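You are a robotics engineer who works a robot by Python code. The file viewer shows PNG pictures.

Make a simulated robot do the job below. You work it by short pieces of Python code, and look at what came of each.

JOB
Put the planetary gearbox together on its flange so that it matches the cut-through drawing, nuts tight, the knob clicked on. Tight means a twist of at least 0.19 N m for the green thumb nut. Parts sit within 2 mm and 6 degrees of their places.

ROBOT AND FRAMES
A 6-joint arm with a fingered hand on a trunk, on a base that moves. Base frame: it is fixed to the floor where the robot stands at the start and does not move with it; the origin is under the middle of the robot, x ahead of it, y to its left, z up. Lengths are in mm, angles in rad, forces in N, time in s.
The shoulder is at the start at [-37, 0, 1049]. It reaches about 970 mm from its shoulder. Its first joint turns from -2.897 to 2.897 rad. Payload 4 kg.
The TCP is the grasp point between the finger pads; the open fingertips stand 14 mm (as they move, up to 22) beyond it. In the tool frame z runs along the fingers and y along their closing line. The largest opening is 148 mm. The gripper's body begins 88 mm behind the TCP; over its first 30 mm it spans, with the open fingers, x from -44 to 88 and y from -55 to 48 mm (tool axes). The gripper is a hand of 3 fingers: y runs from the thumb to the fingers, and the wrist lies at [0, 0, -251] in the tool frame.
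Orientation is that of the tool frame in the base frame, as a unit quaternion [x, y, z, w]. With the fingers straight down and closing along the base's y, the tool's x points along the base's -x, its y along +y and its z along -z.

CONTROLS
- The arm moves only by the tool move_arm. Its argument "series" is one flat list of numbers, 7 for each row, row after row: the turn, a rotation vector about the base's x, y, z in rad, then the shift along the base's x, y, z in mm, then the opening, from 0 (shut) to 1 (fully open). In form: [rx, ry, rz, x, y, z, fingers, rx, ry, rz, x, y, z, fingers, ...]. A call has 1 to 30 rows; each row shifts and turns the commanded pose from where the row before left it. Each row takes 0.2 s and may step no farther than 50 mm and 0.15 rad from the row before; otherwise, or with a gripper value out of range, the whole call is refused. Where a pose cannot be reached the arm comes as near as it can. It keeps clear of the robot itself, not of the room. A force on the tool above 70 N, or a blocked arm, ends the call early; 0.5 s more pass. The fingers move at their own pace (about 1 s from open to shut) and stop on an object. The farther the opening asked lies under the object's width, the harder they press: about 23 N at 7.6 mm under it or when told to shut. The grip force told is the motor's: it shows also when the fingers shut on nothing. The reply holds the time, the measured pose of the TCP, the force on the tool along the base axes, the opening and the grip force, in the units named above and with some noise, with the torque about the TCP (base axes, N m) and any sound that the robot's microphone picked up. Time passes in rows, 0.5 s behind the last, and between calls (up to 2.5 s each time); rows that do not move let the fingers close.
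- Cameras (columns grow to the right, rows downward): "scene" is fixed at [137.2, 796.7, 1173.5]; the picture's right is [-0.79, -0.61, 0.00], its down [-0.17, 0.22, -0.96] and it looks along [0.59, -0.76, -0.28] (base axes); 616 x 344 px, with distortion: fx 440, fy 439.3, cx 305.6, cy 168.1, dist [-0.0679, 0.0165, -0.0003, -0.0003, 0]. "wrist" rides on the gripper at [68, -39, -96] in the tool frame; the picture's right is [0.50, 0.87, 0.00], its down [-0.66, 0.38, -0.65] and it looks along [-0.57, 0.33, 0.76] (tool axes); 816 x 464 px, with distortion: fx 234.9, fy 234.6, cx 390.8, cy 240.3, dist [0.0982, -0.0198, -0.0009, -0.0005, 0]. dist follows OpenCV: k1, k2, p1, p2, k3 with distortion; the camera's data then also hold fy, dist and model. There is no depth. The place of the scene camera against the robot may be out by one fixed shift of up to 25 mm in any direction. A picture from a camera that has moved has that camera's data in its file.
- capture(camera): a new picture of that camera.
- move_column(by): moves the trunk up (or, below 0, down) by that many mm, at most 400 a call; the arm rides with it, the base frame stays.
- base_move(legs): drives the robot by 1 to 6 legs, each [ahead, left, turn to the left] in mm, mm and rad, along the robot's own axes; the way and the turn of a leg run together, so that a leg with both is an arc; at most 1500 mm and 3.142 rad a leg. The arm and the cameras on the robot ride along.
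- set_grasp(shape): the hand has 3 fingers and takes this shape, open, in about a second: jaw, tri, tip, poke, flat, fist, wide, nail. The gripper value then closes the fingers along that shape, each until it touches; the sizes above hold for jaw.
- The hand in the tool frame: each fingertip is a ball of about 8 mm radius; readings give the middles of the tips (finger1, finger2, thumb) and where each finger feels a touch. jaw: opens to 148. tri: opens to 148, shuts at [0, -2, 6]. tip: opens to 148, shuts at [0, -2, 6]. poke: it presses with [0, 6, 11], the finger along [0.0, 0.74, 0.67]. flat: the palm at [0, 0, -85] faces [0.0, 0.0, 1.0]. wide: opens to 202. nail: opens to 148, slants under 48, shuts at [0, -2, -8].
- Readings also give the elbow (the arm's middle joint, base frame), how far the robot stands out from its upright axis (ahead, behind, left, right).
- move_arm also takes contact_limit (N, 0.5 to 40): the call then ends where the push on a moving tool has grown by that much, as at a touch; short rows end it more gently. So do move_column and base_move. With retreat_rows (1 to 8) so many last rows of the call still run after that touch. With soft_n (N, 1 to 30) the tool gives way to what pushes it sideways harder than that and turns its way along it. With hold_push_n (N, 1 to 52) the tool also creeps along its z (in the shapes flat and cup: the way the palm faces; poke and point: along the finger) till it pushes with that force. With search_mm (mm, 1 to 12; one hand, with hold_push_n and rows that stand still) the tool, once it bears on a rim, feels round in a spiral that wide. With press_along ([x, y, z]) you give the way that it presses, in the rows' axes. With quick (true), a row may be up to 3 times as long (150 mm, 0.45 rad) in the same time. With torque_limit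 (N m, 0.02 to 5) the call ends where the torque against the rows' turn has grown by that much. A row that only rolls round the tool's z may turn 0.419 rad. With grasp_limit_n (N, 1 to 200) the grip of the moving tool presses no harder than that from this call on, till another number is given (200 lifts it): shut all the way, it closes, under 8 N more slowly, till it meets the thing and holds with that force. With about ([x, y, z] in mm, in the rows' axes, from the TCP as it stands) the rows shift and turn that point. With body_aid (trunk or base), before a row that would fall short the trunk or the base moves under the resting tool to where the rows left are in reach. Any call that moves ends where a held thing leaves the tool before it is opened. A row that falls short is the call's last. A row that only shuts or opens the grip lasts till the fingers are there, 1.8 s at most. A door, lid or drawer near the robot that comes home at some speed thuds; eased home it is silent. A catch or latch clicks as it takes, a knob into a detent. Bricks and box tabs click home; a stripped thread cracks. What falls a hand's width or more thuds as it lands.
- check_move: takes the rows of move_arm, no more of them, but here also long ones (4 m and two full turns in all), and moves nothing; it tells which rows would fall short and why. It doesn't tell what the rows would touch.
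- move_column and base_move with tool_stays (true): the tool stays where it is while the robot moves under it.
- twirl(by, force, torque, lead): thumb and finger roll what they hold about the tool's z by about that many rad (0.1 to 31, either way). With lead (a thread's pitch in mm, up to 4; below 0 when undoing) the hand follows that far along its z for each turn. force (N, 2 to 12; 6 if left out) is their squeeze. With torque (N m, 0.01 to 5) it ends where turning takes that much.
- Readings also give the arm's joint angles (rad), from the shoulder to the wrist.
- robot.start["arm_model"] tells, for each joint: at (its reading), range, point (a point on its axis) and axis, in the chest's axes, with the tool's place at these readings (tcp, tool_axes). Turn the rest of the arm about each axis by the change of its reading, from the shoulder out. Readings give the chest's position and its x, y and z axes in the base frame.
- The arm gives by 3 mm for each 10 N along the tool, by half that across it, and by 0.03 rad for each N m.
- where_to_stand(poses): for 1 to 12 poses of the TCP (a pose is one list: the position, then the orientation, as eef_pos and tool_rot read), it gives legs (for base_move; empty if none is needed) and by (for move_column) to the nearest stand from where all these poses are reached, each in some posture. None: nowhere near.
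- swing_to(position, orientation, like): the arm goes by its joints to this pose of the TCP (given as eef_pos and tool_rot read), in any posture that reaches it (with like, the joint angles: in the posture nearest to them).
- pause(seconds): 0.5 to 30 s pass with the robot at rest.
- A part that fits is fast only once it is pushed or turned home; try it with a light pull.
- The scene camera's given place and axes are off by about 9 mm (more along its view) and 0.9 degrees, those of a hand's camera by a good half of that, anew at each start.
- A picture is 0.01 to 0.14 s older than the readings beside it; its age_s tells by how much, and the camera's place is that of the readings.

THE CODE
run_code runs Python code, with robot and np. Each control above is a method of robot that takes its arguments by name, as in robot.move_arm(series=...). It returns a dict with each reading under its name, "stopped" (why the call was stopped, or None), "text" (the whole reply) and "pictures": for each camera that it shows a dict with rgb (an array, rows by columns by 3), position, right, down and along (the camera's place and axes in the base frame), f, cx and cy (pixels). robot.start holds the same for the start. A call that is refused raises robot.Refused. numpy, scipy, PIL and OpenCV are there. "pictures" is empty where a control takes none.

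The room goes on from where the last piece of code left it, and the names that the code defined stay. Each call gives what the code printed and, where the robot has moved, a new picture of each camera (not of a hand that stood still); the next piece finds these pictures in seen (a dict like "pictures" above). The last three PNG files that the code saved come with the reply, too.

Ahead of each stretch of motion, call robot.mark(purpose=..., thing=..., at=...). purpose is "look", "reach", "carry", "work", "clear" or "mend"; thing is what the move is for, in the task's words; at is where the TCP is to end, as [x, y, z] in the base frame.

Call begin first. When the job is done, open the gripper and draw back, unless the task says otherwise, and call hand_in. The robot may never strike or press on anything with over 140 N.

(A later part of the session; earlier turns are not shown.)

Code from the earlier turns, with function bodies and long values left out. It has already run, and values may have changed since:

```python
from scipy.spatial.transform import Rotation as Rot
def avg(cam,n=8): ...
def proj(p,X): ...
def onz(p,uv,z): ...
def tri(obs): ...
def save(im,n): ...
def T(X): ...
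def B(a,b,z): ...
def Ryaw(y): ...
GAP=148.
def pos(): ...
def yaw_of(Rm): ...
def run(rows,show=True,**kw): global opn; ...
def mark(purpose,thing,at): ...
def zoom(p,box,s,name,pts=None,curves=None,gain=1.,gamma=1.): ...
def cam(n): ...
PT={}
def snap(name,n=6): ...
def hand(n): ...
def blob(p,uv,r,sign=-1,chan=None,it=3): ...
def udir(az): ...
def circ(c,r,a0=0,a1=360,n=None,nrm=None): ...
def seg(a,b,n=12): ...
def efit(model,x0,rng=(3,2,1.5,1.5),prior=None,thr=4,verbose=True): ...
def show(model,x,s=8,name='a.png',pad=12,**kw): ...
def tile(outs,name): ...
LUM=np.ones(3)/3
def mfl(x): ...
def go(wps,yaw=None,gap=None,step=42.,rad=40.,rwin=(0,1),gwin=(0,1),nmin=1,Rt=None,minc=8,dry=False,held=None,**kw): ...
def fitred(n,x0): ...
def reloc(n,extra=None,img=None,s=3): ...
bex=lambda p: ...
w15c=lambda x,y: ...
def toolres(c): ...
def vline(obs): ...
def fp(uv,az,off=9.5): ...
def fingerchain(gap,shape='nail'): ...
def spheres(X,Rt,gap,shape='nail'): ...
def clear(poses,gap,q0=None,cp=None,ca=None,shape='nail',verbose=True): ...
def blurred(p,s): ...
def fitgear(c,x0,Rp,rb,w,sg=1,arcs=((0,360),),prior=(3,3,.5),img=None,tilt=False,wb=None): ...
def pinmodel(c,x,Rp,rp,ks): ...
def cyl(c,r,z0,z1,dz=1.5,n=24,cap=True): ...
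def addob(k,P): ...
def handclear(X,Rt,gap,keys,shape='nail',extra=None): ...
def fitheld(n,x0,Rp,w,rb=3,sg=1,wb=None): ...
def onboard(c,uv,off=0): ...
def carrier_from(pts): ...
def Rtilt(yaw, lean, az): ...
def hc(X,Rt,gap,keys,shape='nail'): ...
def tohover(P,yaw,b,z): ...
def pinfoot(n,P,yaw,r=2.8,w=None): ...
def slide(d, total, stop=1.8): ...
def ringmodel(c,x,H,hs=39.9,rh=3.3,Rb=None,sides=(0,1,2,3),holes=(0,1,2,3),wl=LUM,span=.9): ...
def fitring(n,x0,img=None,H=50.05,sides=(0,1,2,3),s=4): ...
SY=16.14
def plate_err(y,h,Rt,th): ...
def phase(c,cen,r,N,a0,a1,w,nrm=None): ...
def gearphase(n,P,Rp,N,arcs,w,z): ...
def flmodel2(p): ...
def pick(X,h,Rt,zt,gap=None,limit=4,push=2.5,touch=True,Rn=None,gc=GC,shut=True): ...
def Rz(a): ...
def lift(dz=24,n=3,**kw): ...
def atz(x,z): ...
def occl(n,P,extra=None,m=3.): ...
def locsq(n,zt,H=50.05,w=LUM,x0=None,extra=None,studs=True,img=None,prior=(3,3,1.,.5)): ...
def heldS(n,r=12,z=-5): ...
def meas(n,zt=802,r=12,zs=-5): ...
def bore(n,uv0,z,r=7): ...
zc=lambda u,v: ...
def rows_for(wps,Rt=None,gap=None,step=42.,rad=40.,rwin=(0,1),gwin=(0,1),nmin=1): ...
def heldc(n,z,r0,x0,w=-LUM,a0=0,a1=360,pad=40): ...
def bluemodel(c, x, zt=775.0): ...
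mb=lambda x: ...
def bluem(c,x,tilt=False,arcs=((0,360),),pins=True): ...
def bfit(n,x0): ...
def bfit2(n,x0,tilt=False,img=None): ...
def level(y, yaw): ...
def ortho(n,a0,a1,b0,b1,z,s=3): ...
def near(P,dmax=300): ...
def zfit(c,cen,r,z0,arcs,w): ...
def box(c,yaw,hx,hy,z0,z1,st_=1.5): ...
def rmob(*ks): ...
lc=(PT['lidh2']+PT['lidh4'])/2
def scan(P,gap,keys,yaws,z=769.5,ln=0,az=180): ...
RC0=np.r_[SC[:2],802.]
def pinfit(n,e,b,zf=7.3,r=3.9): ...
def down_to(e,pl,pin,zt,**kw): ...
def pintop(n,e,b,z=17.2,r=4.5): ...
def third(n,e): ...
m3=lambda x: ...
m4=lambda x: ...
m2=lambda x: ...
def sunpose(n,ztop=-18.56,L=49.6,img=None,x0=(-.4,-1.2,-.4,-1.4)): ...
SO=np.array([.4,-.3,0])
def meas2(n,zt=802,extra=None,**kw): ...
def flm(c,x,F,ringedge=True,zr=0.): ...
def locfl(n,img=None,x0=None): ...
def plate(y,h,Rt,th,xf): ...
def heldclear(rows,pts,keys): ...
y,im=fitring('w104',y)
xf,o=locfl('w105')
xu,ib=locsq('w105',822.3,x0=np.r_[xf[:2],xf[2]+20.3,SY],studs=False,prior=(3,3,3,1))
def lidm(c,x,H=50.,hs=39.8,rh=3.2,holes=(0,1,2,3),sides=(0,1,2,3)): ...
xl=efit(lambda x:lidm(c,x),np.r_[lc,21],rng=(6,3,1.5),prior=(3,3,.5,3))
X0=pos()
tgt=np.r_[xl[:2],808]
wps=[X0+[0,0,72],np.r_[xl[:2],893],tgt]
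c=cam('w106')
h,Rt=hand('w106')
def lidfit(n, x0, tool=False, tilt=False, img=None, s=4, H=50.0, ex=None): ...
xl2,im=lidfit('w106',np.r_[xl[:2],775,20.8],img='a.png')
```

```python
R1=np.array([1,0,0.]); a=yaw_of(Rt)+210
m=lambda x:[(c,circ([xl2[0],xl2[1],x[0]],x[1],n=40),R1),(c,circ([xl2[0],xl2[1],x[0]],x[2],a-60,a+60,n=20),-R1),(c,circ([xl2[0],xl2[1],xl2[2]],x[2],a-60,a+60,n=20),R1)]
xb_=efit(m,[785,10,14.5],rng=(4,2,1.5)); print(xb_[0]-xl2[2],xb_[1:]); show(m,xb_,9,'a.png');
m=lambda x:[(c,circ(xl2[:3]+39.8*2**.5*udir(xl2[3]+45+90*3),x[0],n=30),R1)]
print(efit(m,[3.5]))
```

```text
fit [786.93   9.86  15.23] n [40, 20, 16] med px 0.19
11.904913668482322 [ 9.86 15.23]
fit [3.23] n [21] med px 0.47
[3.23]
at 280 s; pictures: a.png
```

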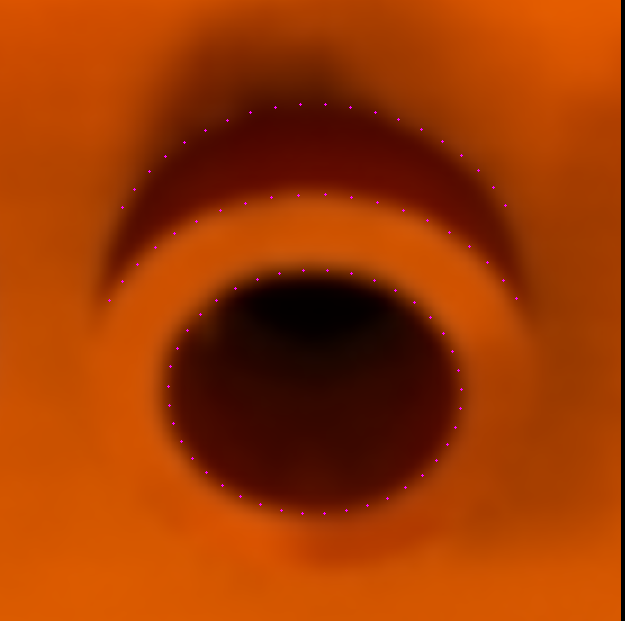

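```python
r=pick(xl2[:3],h,Rt,775.4,gap=40,limit=10,push=2.,Rn=Ryaw(110.75))
p=snap('w107'); h,Rt=hand('w107')
xl3,im=lidfit('w107',np.r_[h[:2],775,20.7,0,0],tilt=True,img='a.png'); print(Rt.T@(xl3[:3]-h),h)
```

```text
correct [0.19 2.72] down -29.056747588256826 turn [-0.08 -0.08  0.1 ]
t282.9 pos [593.2, 147.6, 776.4] T [610.9 -21.6 776.4] yaw 110.6 tilt [ 0. -0.] F [0.2, 0.2, 1.3] M [-0.04, 0.01, 0.01] gap 39.9 grip 0.1 stop stopped in row 9: the force on the tool changed by as much as was asked; the commanded pose now lies on the row's line, as far along as the tool got
   > touch: [[19.7, 12.3, 0.2], -, -]
   > joints allow a turn about the tool's z of: [5.061, -0.873]
   > stopped in row 9: the force on the tool changed by as much as was asked; the commanded pose now lies on the row's line, as far along as the tool got
t284.6 pos [591.5, 148.1, 775.2] T [609.4 -20.7 775.2] yaw 110.6 tilt [ 0. -0.] F [-1.0, -0.7, 0.3] M [-0.04, 0.0, -0.01] gap 26.6 grip 6.8 stop None
   > mean force: [-0.76, 0.05, 0.5]
   > touch: [[14.5, 6.8, -7.7], [-11.6, 6.2, -8.8], [1.3, -15.9, -8.4]]
   > joints allow a turn about the tool's z of: [5.061, -0.873]
[[17.7, 11.4, -9.3], [-17.5, 9.2, -9.5], [-0.1, -22.2, -9.1]]
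fit [592.35 147.63 774.78  19.74   0.01  -0.  ] n [11, 14, 15, 22, 4, 7, 9] med px 0.09
[ 0.94 -0.84  0.7 ] [591.23 148.21 775.48]
at 285 s; pictures: scene, wrist, a.png
```

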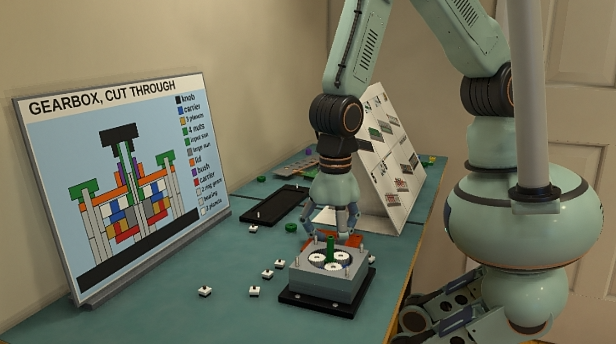

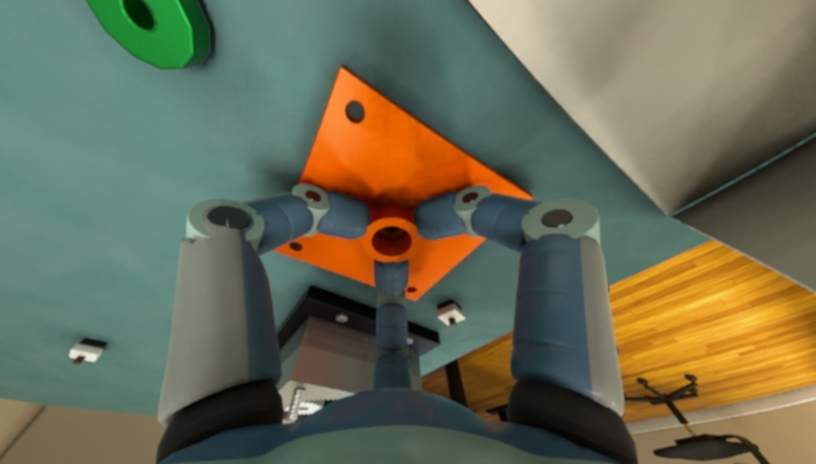

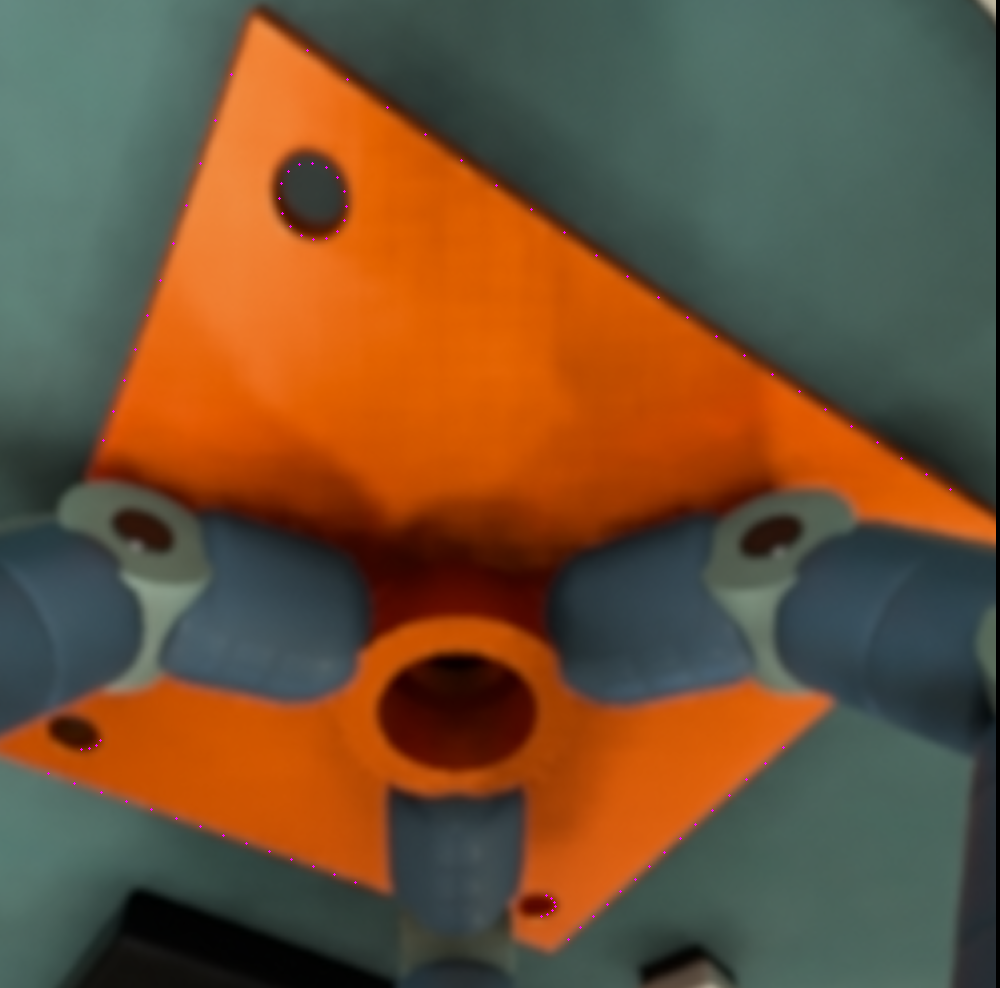

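```python
def lidpose(n,y0,img=None):
    # lid pose, started from its last pose in the tool frame y0=(pos, R)
    h,Rt=hand(n); Rw=Rt@y0[1]; nz=Rw[:,2]; x0=np.r_[h+Rt@y0[0],np.degrees(np.arctan2(Rw[1,0],Rw[0,0])),nz[0],nz[1]]
    x,im=lidfit(n,x0,tilt=True,img=img); Rw=Rot.from_rotvec([-x[5],x[4],0]).as_matrix()@Rz(x[3])
    return (Rt.T@(x[:3]-h),Rt.T@Rw),x,im
def liderr(x,h,xf,th=5.8):
    Rw=Rot.from_rotvec([-x[5],x[4],0]).as_matrix()@Rz(x[3]); bot=x[:3]-th*Rw[:,2]; C=xf[:3]+[.35,-.28,0]
    k=round((x[3]-xf[3])/90); rv=Rot.from_matrix(Rz(xf[3]+90*k)@Rw.T).as_rotvec(); d=C-(h+Rot.from_rotvec(rv).apply(bot-h)); d[2]=0
    print('bottom rel',bot-C,'turn',np.degrees(rv),'shift',d[:2]); return bot-C,rv,d
yl=(Rt.T@(xl3[:3]-h),Rt.T@Rz(xl3[3]))
yw=110.6-(19.74-16.15); R_=Ryaw(yw); X0=pos(); tgt=np.r_[(RC0+SO-R_@yl[0])[:2],874]
mark('carry','lid',np.r_[tgt[:2],829])
wps=[X0+[0,0,115],np.r_[tgt[:2],893],tgt]
lp=np.array([[u,v,6.7] for u in np.arange(-50,50.1,2.5) for v in np.arange(-50,50.1,2.5)])
rows,_=rows_for(wps,R_,None,30,25,(.2,.8)); cl=heldclear(rows,lp,['shaft','studs','ring','card']); print(cl)
if min(cl.values())>5:
    go(wps,yaw=yw,rwin=(.2,.8),held=27,minc=4,step=30,rad=25)
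    p=snap('w108'); h,Rt=hand('w108'); yl,xl4,im=lidpose('w108',yl); xf,o=locfl('w108'); tile([im,o],'a.png'); b_,rv,d=liderr(xl4,h,xf); print(yl[0])
```

```text
{'shaft': 7.3, 'studs': 29.3, 'ring': 43.1, 'card': 35.2}
ik err 0.0 q [-1.15  0.51  0.    1.75 -0.23  0.81 -1.86] {'card': (11.0, 'cam', 4), 'cardbase': (43.6, 'finger', 0), 'studs': (43.2, 'finger', 11), 'shaft': (18.3, 'finger', 11), 'ring': (34.6, 'finger', 0), 'nutB': (46.0, 'finger', 0), 'sw': (43.8, 'finger', 0)}
t287.2 pos [509.6, 273.8, 874.1] T [565.3 122.7 874.1] yaw 107.2 tilt [0.07 0.09] F [0.3, 0.3, -1.7] M [0.04, -0.01, -0.01] gap 25.8 grip 10.0 stop None
   > touch: [[13.3, 6.3, -8.1], [-11.4, 6.5, -9.0], [0.3, -15.8, -7.4]]
   > joints allow a turn about the tool's z of: [4.887, -1.047]
fit [510.48 273.52 872.32  16.7    0.02  -0.02] n [12, 13, 15, 23, 5, 9] med px 0.10
screws [509.53 275.1  801.7   16.23] edges [509.68 275.09 802.7   16.22]
bottom rel [ 0.32 -1.18 63.82] turn [-1.04 -1.29 -0.48] shift [-0.48  1.33]
[ 0.96 -1.19  1.43]
at 287 s; pictures: scene, wrist, a.png
```

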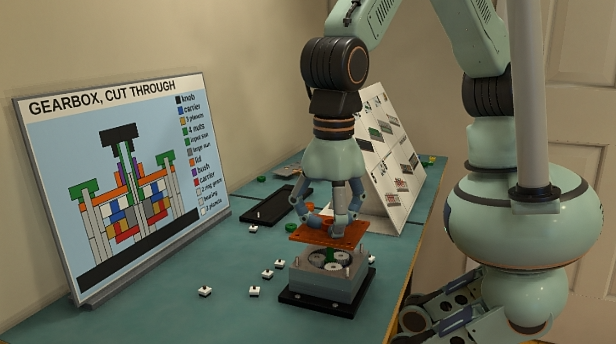

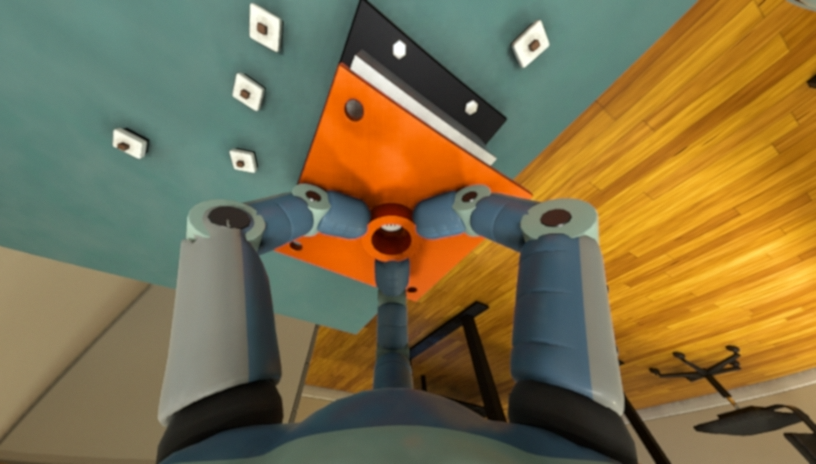

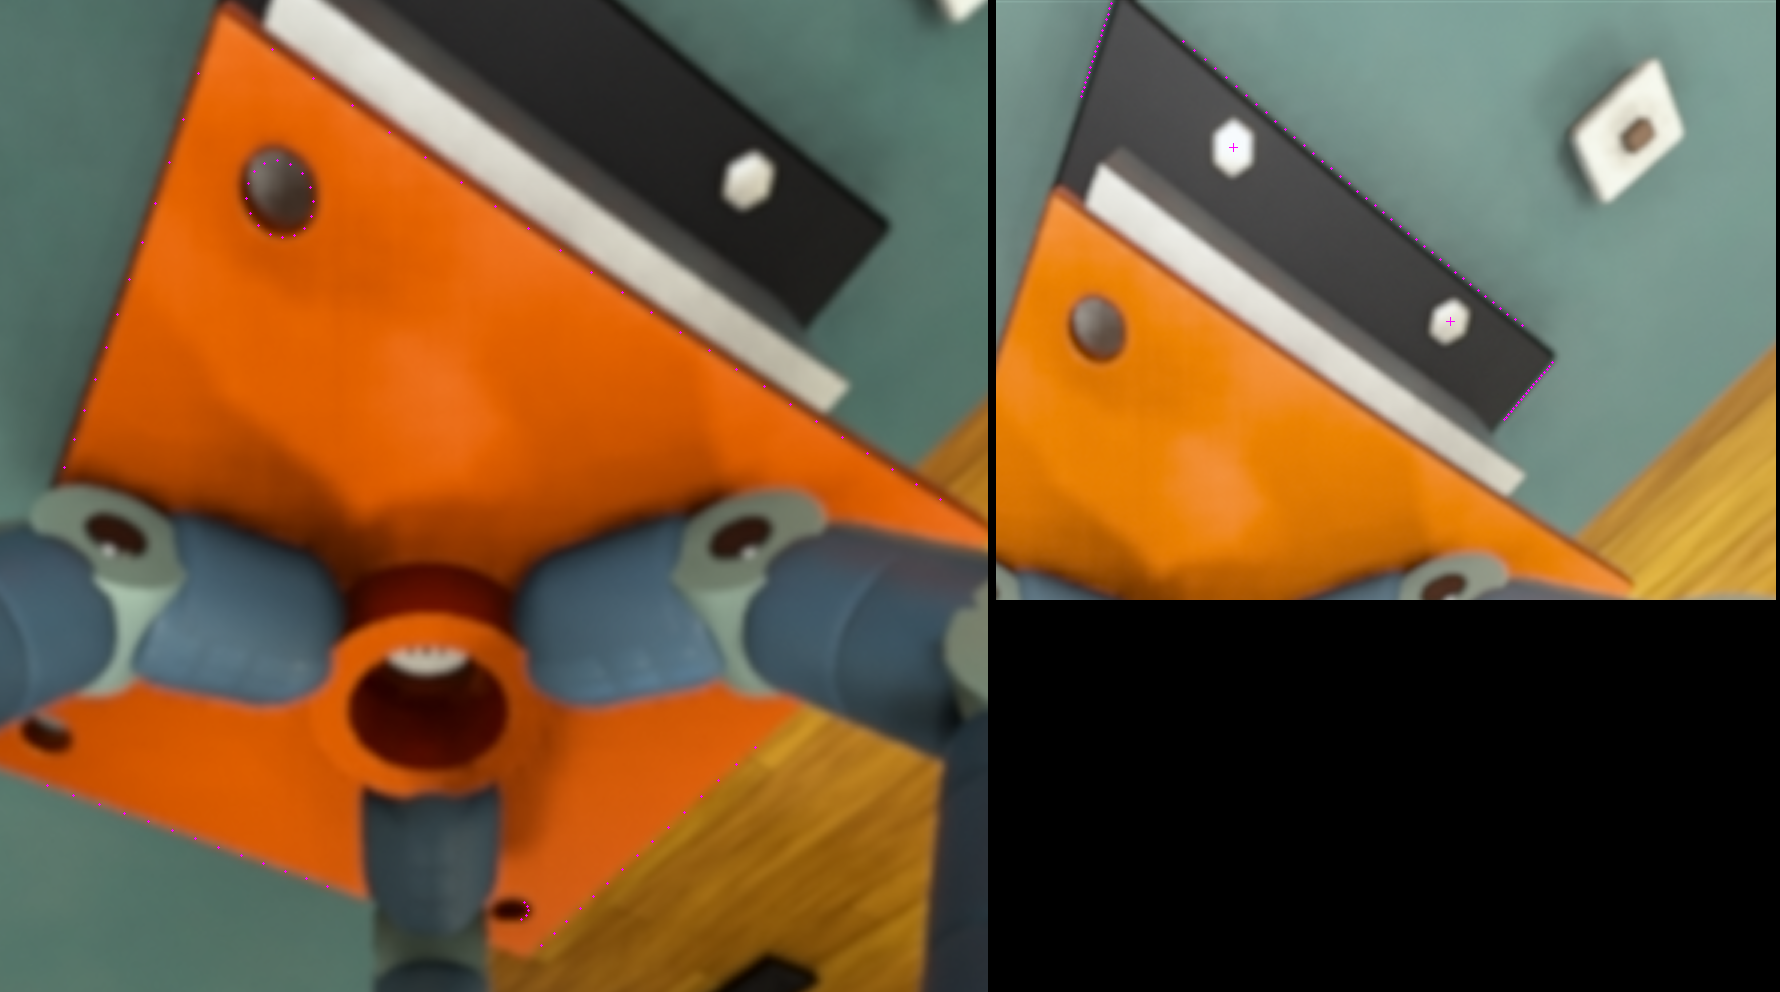

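```python
def lidfit(n,x0,tilt=True,img=None,s=4,H=50.,ex=None):
    c=cam(n); h,Rt=hand(n); R1=np.array([1,0,0.]); RG=np.array([1,-1.,0]); a=yaw_of(Rt)+210
    def raw(x):
        o=[]; Rm=Rot.from_rotvec([-x[5],x[4],0]).as_matrix()
        for k in range(4):
            u=udir(x[3]+90*k); v=udir(x[3]+90*k+90); near_=(c['position']-x0[:3])@u>H
            o.append((seg(H*u-.93*H*v,H*u+.93*H*v,40),-(R1 if near_ else RG),1))
            o.append((circ(39.8*2**.5*udir(x[3]+45+90*k),3.5,n=20),R1,1))
        o.append((circ([0,0,11.9],9.86,n=40),R1,0))
        return [((P@Rm.T+x[:3],Tn@Rm.T),w,f) for (P,Tn),w,f in o]
    x0=np.array(x0,float)
    ms=[~occl(n,P,np.array([[*(x0[:3]+[0,0,5]),15]]+([] if ex is None else ex)),m=1.) if f else (np.ones(len(P),bool) if ex is None else ~occl(n,P,np.array(ex),m=-1)) for (P,_),_w,f in raw(x0)]
    m=lambda x:[(c,(P[k],Tn[k]),w_) for ((P,Tn),w_,_),k in zip(raw(x),ms) if k.sum()>1]
    x=efit(m,x0,rng=(4,3,2,1.5),thr=6); return x,show(m,x,s,img)
y7,x7,_=lidpose('w107',yl); print('on the table',x7[4:],y7[0])
yl,xl4,im=lidpose('w108',yl,img='a.png'); b_,rv,d=liderr(xl4,h,xf); print(yl[0])
```

```text
fit [592.63 147.56 775.31  19.7    0.     0.  ] n [20, 8, 27, 11, 26, 40, 16, 40] med px 0.11
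on the table [0. 0.] [ 1.1  -1.08  0.16]
fit [510.74 273.38 873.01  16.58   0.01  -0.01] n [21, 7, 26, 11, 26, 40, 14, 36] med px 0.10
bottom rel [ 0.64 -1.4  64.52] turn [-0.39 -0.75 -0.36] shift [-0.72  1.45]
[ 1.17 -1.4   0.74]
at 287 s; pictures: a.png
```

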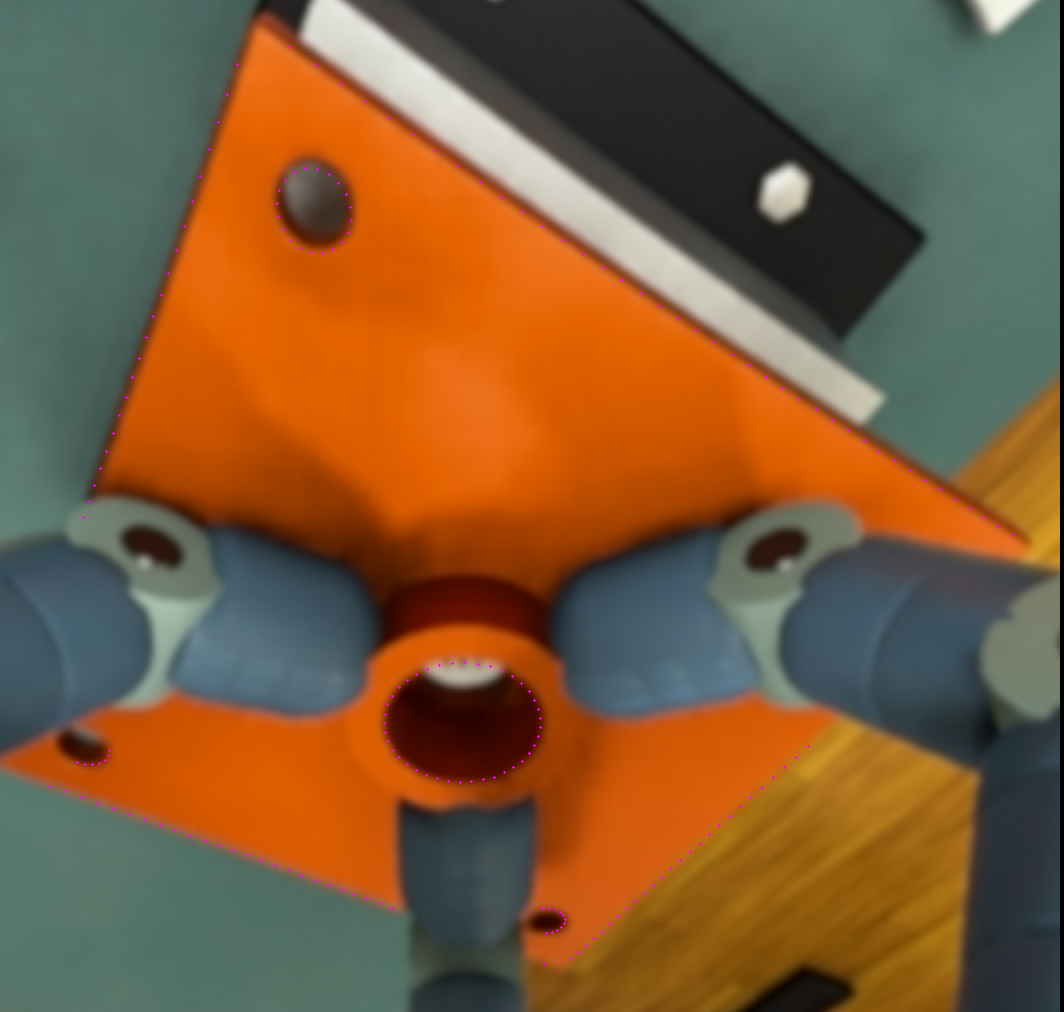

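```python
run([[*rv,*(d[:2]*.9),-3,0],[0,0,0,0,0,-2,0],[0,0,0,0,0,-1.5,0],[0,0,0,0,0,-1.5,0],[0,0,0,0,0,-2,0]]+[[0,0,0,0,0,-4.7,0]]*3+[[0,0,0,0,0,-2.2,0]],contact_limit=2.5)
p=snap('w109'); h,Rt=hand('w109'); yl,xl4,im=lidpose('w109',yl); xf,o=locfl('w109'); tile([im,o],'a.png'); b_,rv,d=liderr(xl4,h,xf); print(yl[0])
```

```text
t289.4 pos [508.0, 276.2, 846.7] T [564.5 125.5 846.7] yaw 107.1 tilt [ 0.78 -0.29] F [0.2, 0.2, -1.7] M [0.02, 0.02, -0.01] gap 26.2 grip 10.7 stop None
   > touch: [[13.5, 6.0, -7.1], [-12.1, 5.6, -9.4], [1.0, -16.1, -9.7]]
   > joints allow a turn about the tool's z of: [4.712, -1.047]
fit [508.93 275.94 846.75  16.58   0.     0.01] n [20, 7, 26, 11, 26, 40, 14, 40] med px 0.10
screws [508.92 275.26 801.96  16.24] edges [509.02 275.29 802.61  16.23]
bottom rel [-0.47  0.89 38.35] turn [ 0.4  -0.26 -0.35] shift [ 0.44 -0.93]
[ 1.12 -1.37  0.62]
at 289 s; pictures: scene, wrist, a.png
```

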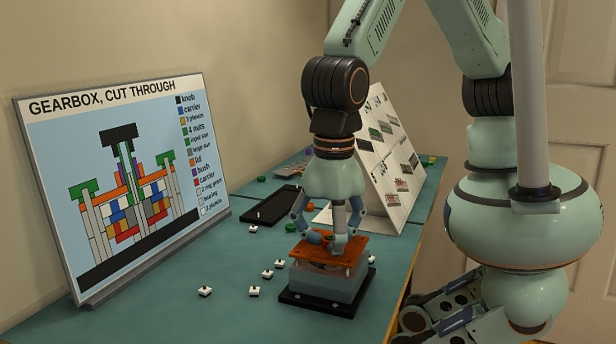

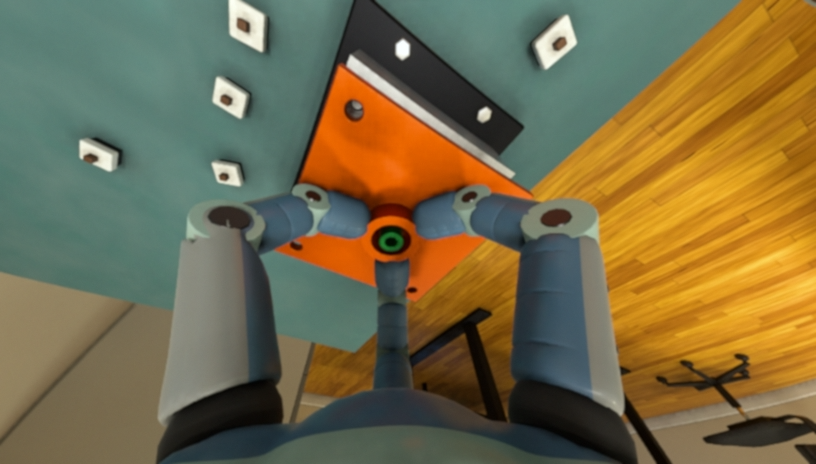

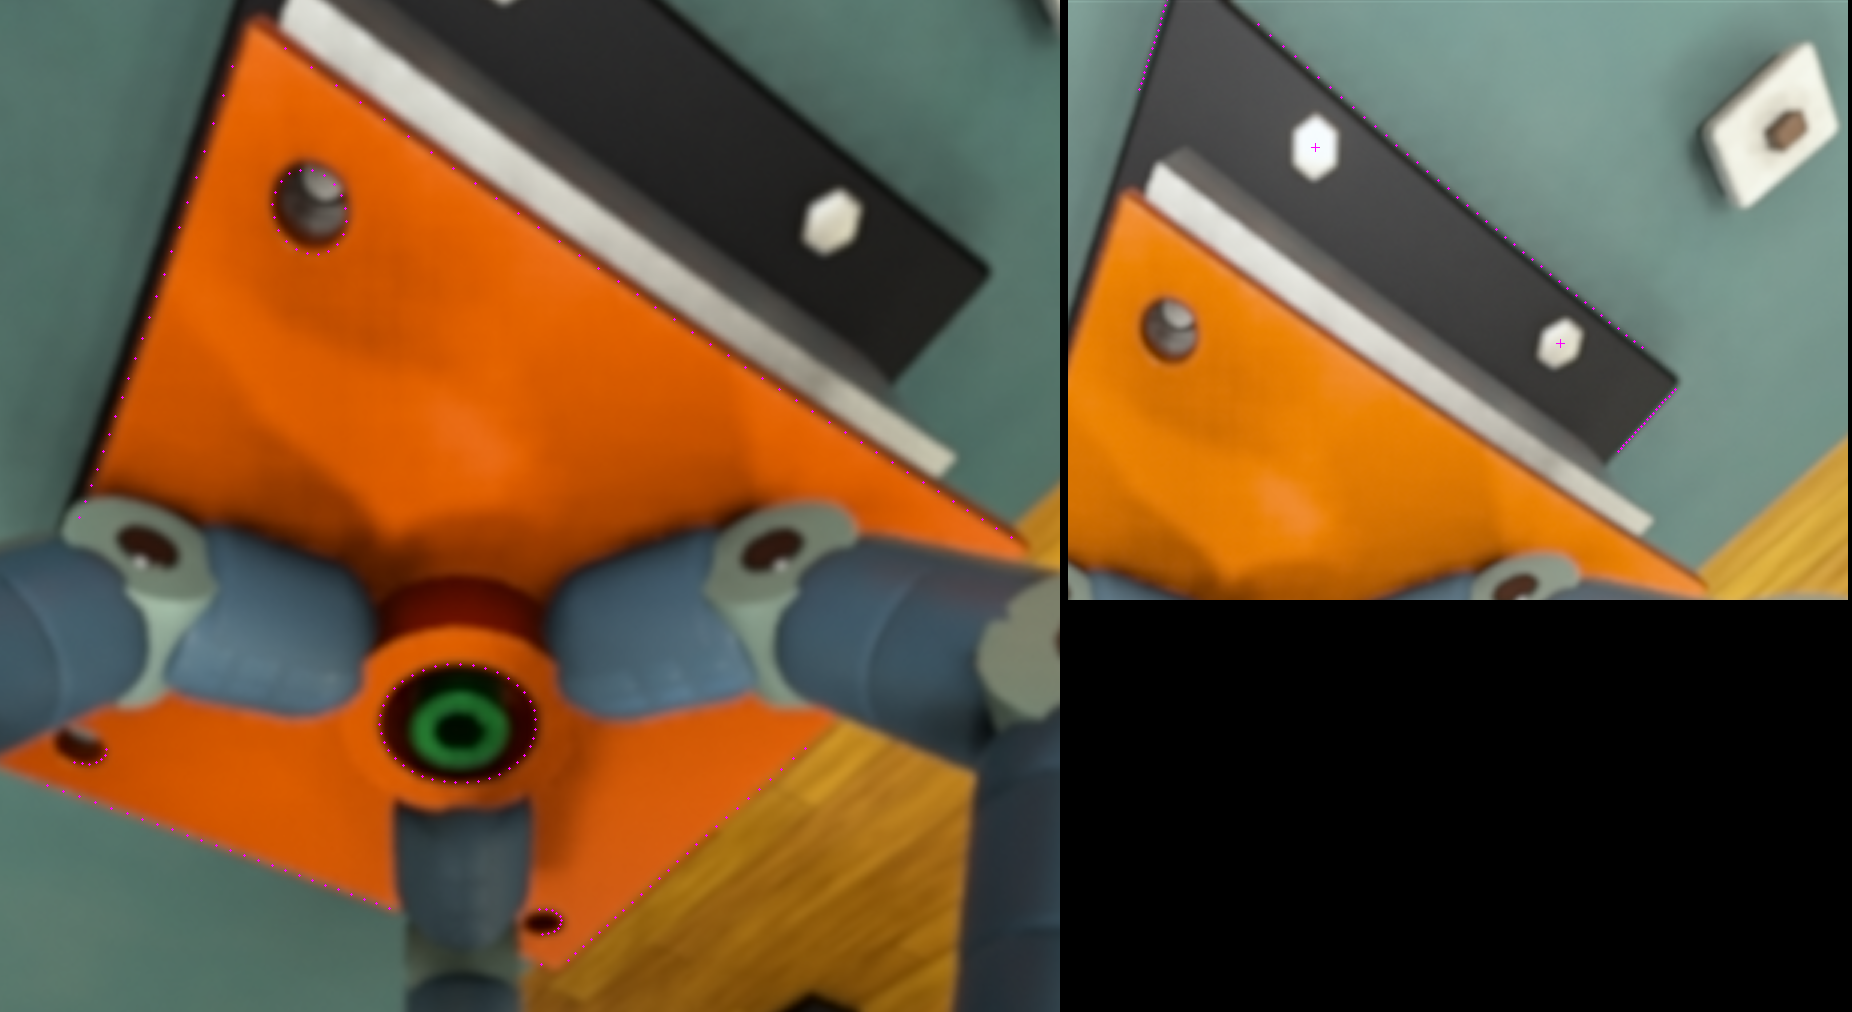

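```python
run([[*(rv*.8),*(d[:2]*.7),-1.2,0]]+[[0,0,0,0,0,-1.3,0]]*3+[[0,0,0,0,0,-3.5,0]]*3+[[0,0,0,0,0,-1.1,0]]*3,contact_limit=3.)
p=snap('w110'); h,Rt=hand('w110'); yl,xl4,im=lidpose('w110',yl); xf,o=locfl('w110'); tile([im,o],'a.png'); b_,rv,d=liderr(xl4,h,xf); print(yl[0])
```

```text
t292.2 pos [506.5, 276.4, 829.3] T [563.1 126.1 829.3] yaw 106.5 tilt [1.15 0.  ] F [-0.7, 0.5, -0.3] M [0.0, 0.04, -0.03] gap 26.0 grip 10.0 stop stopped in row 10: the force on the tool changed by as much as was asked; the commanded pose now lies on the row's line, as far along as the tool got
   > touch: [[13.6, 6.2, -8.1], [-11.7, 6.4, -7.1], [1.7, -16.5, -8.7]]
   > joints allow a turn about the tool's z of: [4.712, -1.222]
   > stopped in row 10: the force on the tool changed by as much as was asked; the commanded pose now lies on the row's line, as far along as the tool got
fit [508.06 274.94 828.56  16.16   0.     0.  ] n [20, 5, 23, 11, 26, 40, 8, 32] med px 0.10
screws [507.99 275.43 801.4   16.21] edges [508.05 275.47 801.75  16.18]
bottom rel [-0.34 -0.27 21.01] turn [ 0.18 -0.06  0.02] shift [0.33 0.25]
[ 1.25 -1.35  0.63]
at 292 s; pictures: scene, wrist, a.png
```

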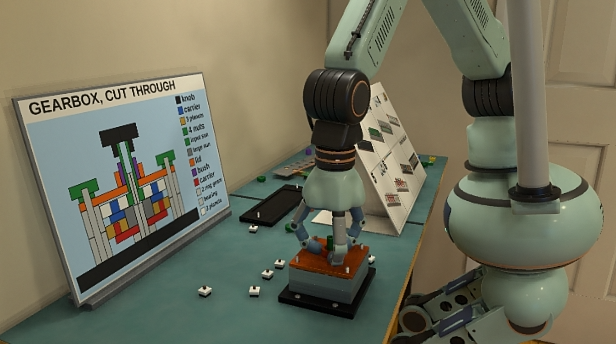

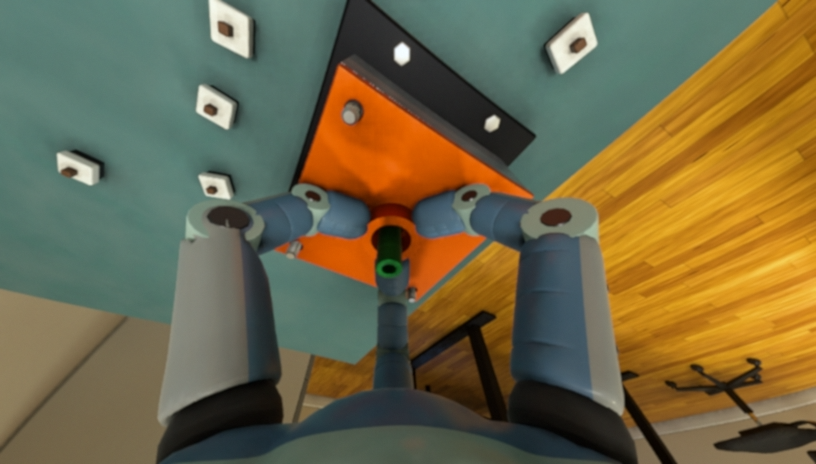

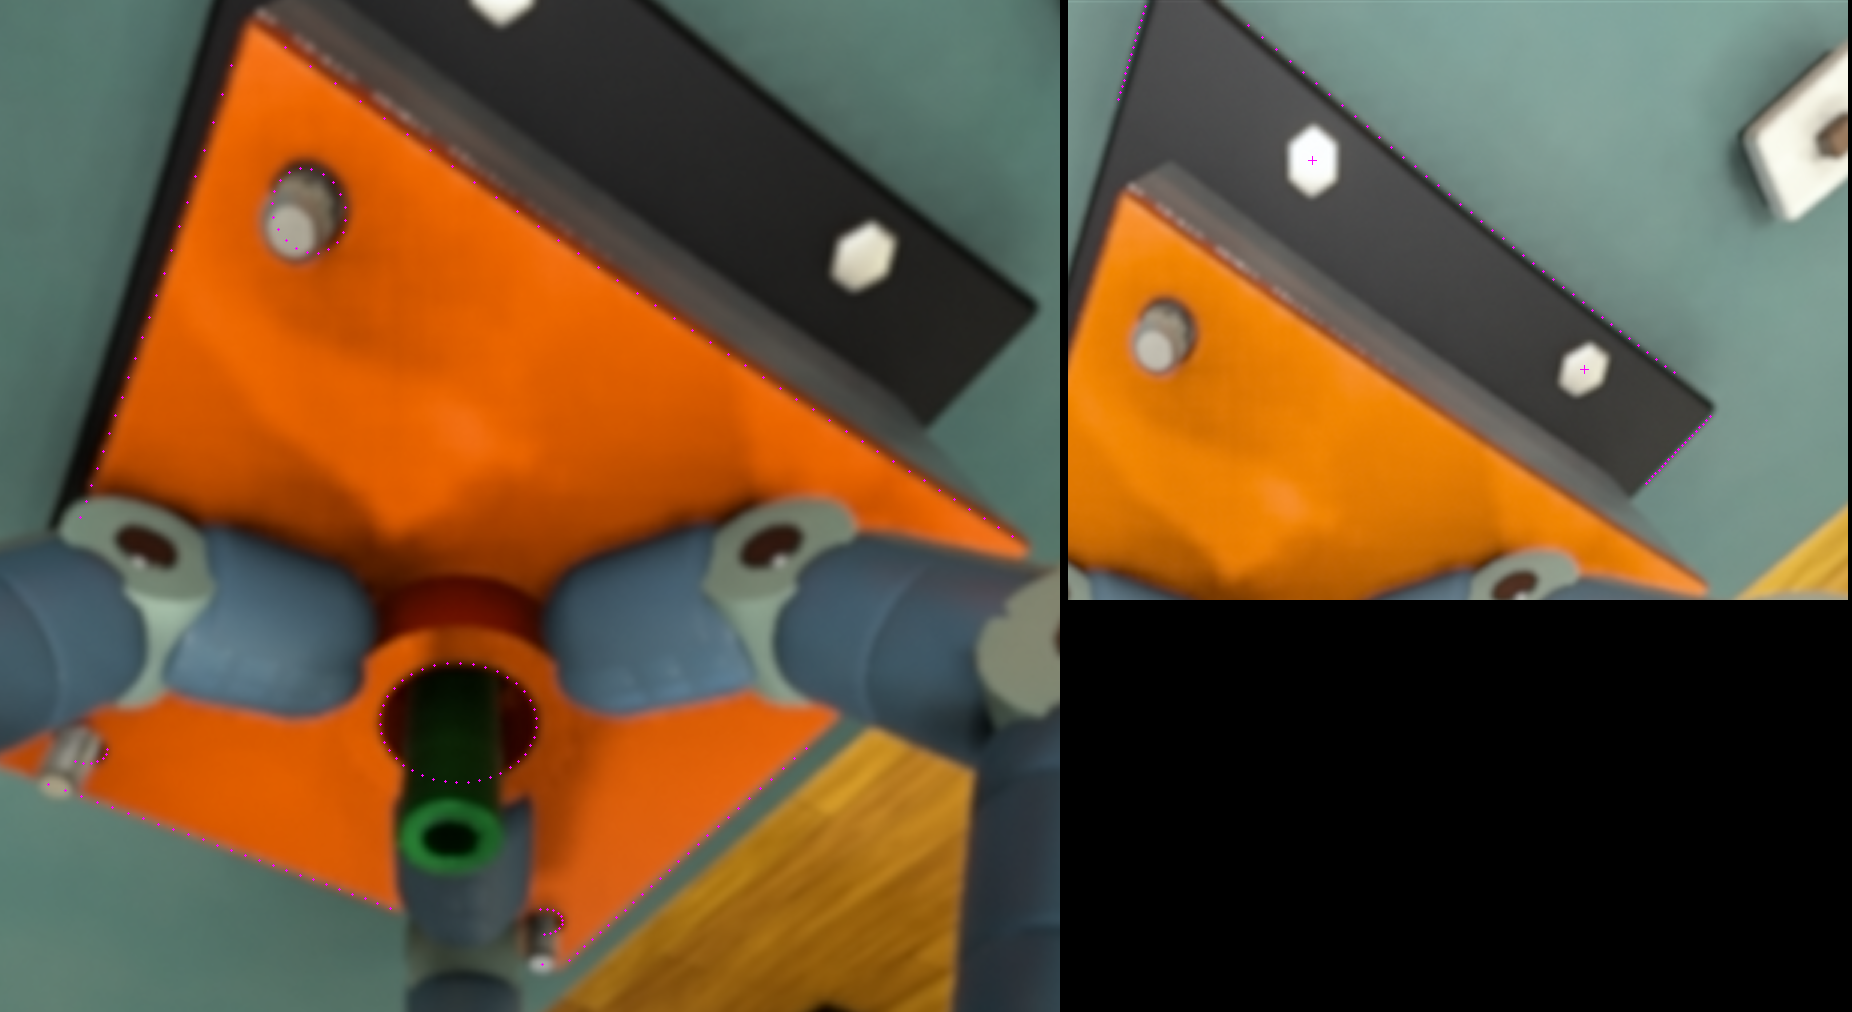

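```python
mark('clear','lid',pos()+[0,0,3])
run([[0,0,0,0,0,.3,36/GAP],[0,0,0,0,0,2.5,36/GAP]])
p=snap('w111'); h,Rt=hand('w111'); yl,xl4,im=lidpose('w111',(yl[0]+[0,0,2.8],yl[1])); xf,o=locfl('w111'); b_,rv,d=liderr(xl4,h,xf)
s,_=avg('scene',10); zoom(s,(50,110,210,280),7,'a.png',gamma=.9); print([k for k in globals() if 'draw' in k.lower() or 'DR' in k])
```

```text
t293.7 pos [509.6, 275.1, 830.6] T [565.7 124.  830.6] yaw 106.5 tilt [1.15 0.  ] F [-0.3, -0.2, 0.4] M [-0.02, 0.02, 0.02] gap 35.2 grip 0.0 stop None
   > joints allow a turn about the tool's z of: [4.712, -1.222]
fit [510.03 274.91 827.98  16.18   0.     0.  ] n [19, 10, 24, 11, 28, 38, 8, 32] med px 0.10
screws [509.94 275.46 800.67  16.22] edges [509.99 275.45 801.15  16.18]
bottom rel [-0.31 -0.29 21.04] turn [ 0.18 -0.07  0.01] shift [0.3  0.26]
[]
at 294 s; pictures: scene, wrist, a.png
```

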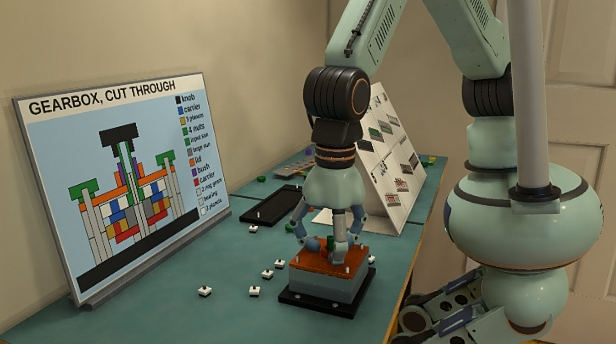

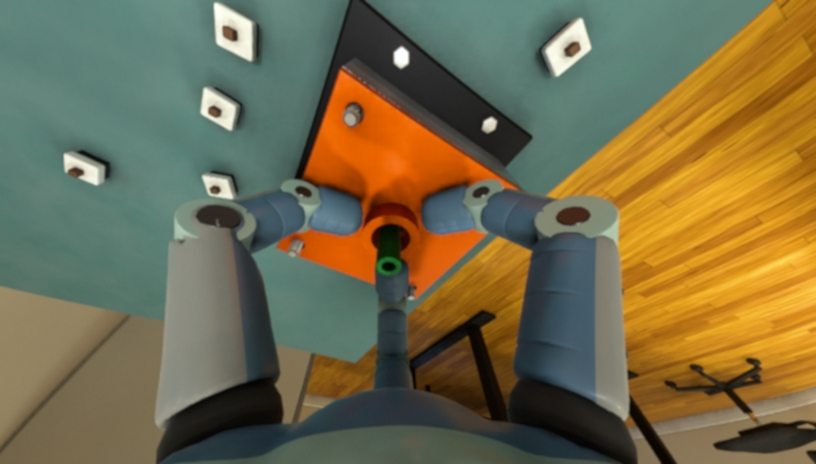

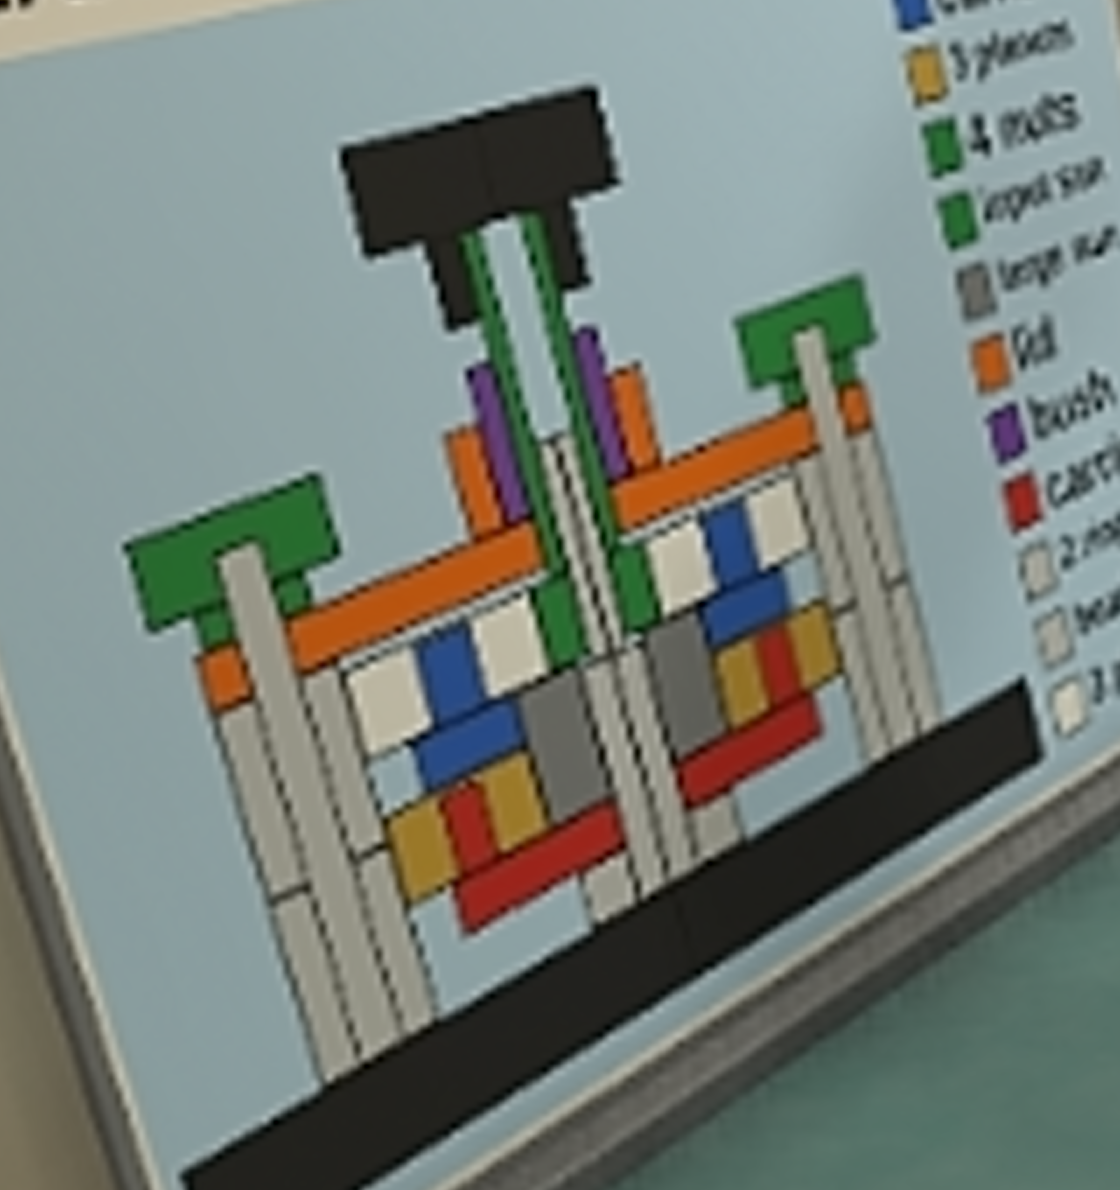

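```python
obs=[]
for n in ('w48','w49'):
    c=cam(n); uv=blob(c,proj(c,PT['bush'])[0],8,sign=-1,chan=(.5,0,.5)); obs.append((c,uv))
Xb,res=tri(obs); print(T(Xb),res)
tile([ortho('w48',820,960,-780,-520,779,3.2),ortho('w49',820,960,-780,-520,779,3.2)],'a.png')
rmob('bush')
for ln in (0,2,3):
    print('lean',ln); scan(Xb,28,['wall','nutD'],(36,46,56,-74,-64),z=775,ln=ln)
```

```text
[ 902.7 -629.9  790.2] [array([ 0.3, -0.1]), array([-0.3,  0.1])]
lean 0
36 -0.7 {'wall': -0.7}
46 -0.7 {'wall': -0.7}
56 -0.7 {'wall': -0.7}
-74 -0.7 {'wall': -0.7}
-64 -0.7 {'wall': -0.7}
lean 2
36 2.0 {'wall': 2.0}
46 4.7 {'wall': 4.7}
56 2.1 {'wall': 2.1}
-74 4.7 {'wall': 4.7}
-64 2.1 {'wall': 2.1}
lean 3
36 2.8 {'wall': 2.8}
46 6.4 {'wall': 6.4}
56 2.9 {'wall': 2.9}
-74 6.4 {'wall': 6.4}
-64 2.9 {'wall': 2.9}
at 294 s; pictures: a.png
```

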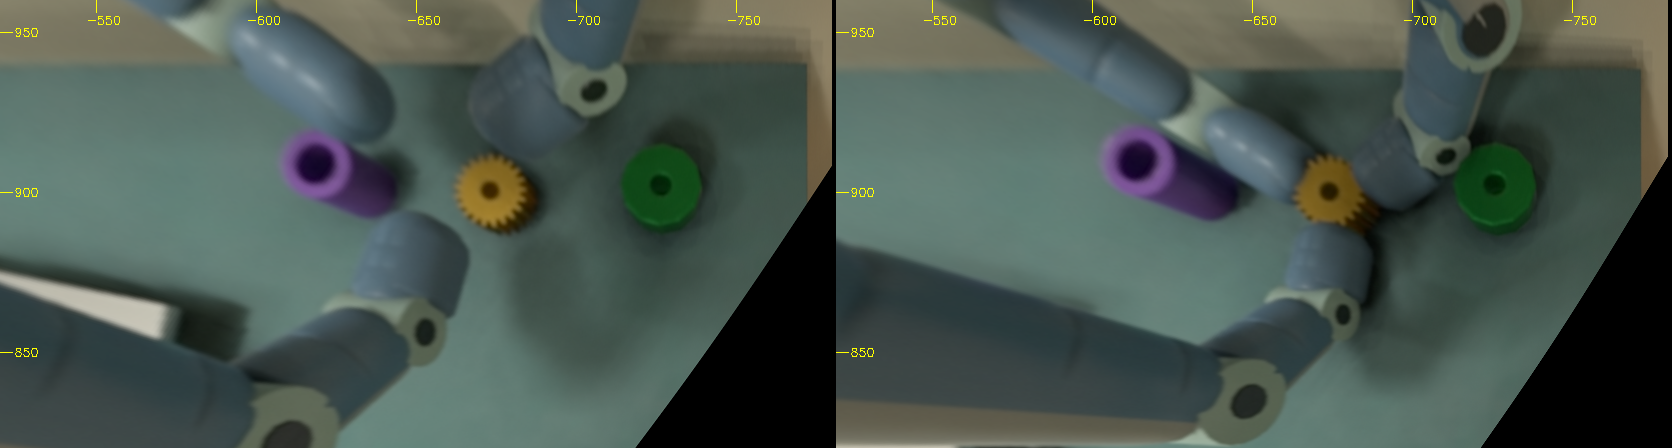

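```python
addob('ring',np.vstack([box(RC0,SY,50,50,800,828.7),cyl(RC0+SO,15,828,840.7)]))
Xb=onz(obs[0][0],obs[0][1],787.3)[0]; print(T(Xb))
X0=pos(); RB=Rtilt(46,2.5,180); tgt=np.r_[Xb[:2],806]
mark('reach','bush',np.r_[Xb[:2],775])
wps=[X0+[0,0,62],B(690,80,897),B(805,-60,897),B(830,-500,885),B(893,-620,845),tgt]
go(wps,Rt=RB,gap=29,rwin=(.1,.75),gwin=(.2,.7),step=46,minc=3)
p=snap('w112'); c=cam('w112'); h,Rt=hand('w112'); PUR=np.array([.5,-1,.5]); a=yaw_of(Rt)+210
def bushm(c,x,a,L=18):
    return [(c,circ(x[:3],x[3],n=40),LUM),(c,circ(x[:3],x[4],a+90,a+270,n=30),-PUR),(c,circ(x[:3]-[0,0,L],x[4],a-80,a+80,n=30),-PUR)]
xb_=efit(lambda x:bushm(c,x,a),np.r_[Xb,5.9,9.7],rng=(5,3,1.5),prior=(5,5,1,.5,.5)); print(T(xb_[:3]),h); show(lambda x:bushm(c,x,a),xb_,10,'a.png',gamma=.6);
```

```text
[ 904.4 -627.   787.3]
ik err 0.0 q [ 0.49  0.79  0.    1.28  0.14  0.88 -2.66] {'drawing': (45.2, 'finger', 8), 'wall': (3.8, 'palm', 23), 'studs': (16.6, 'finger', 0), 'shaft': (10.8, 'finger', 0), 'ring': (8.4, 'finger', 0)}
t298.9 pos [1039.0, -352.2, 806.0] T [ 901.7 -624.9  806. ] yaw 46.3 tilt [2.2  0.69] F [-0.3, -0.3, 0.0] M [0.0, 0.01, 0.04] gap 30.3 grip 0.0 stop None
   > joints allow a turn about the tool's z of: [5.585, -0.349]
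fit [1043.22 -348.21  782.49    6.2    10.28] n [40, 30, 27] med px 0.09
[ 906.8 -622.3  782.5] [1039.65 -352.08  806.81]
at 299 s; pictures: scene, wrist, a.png
```

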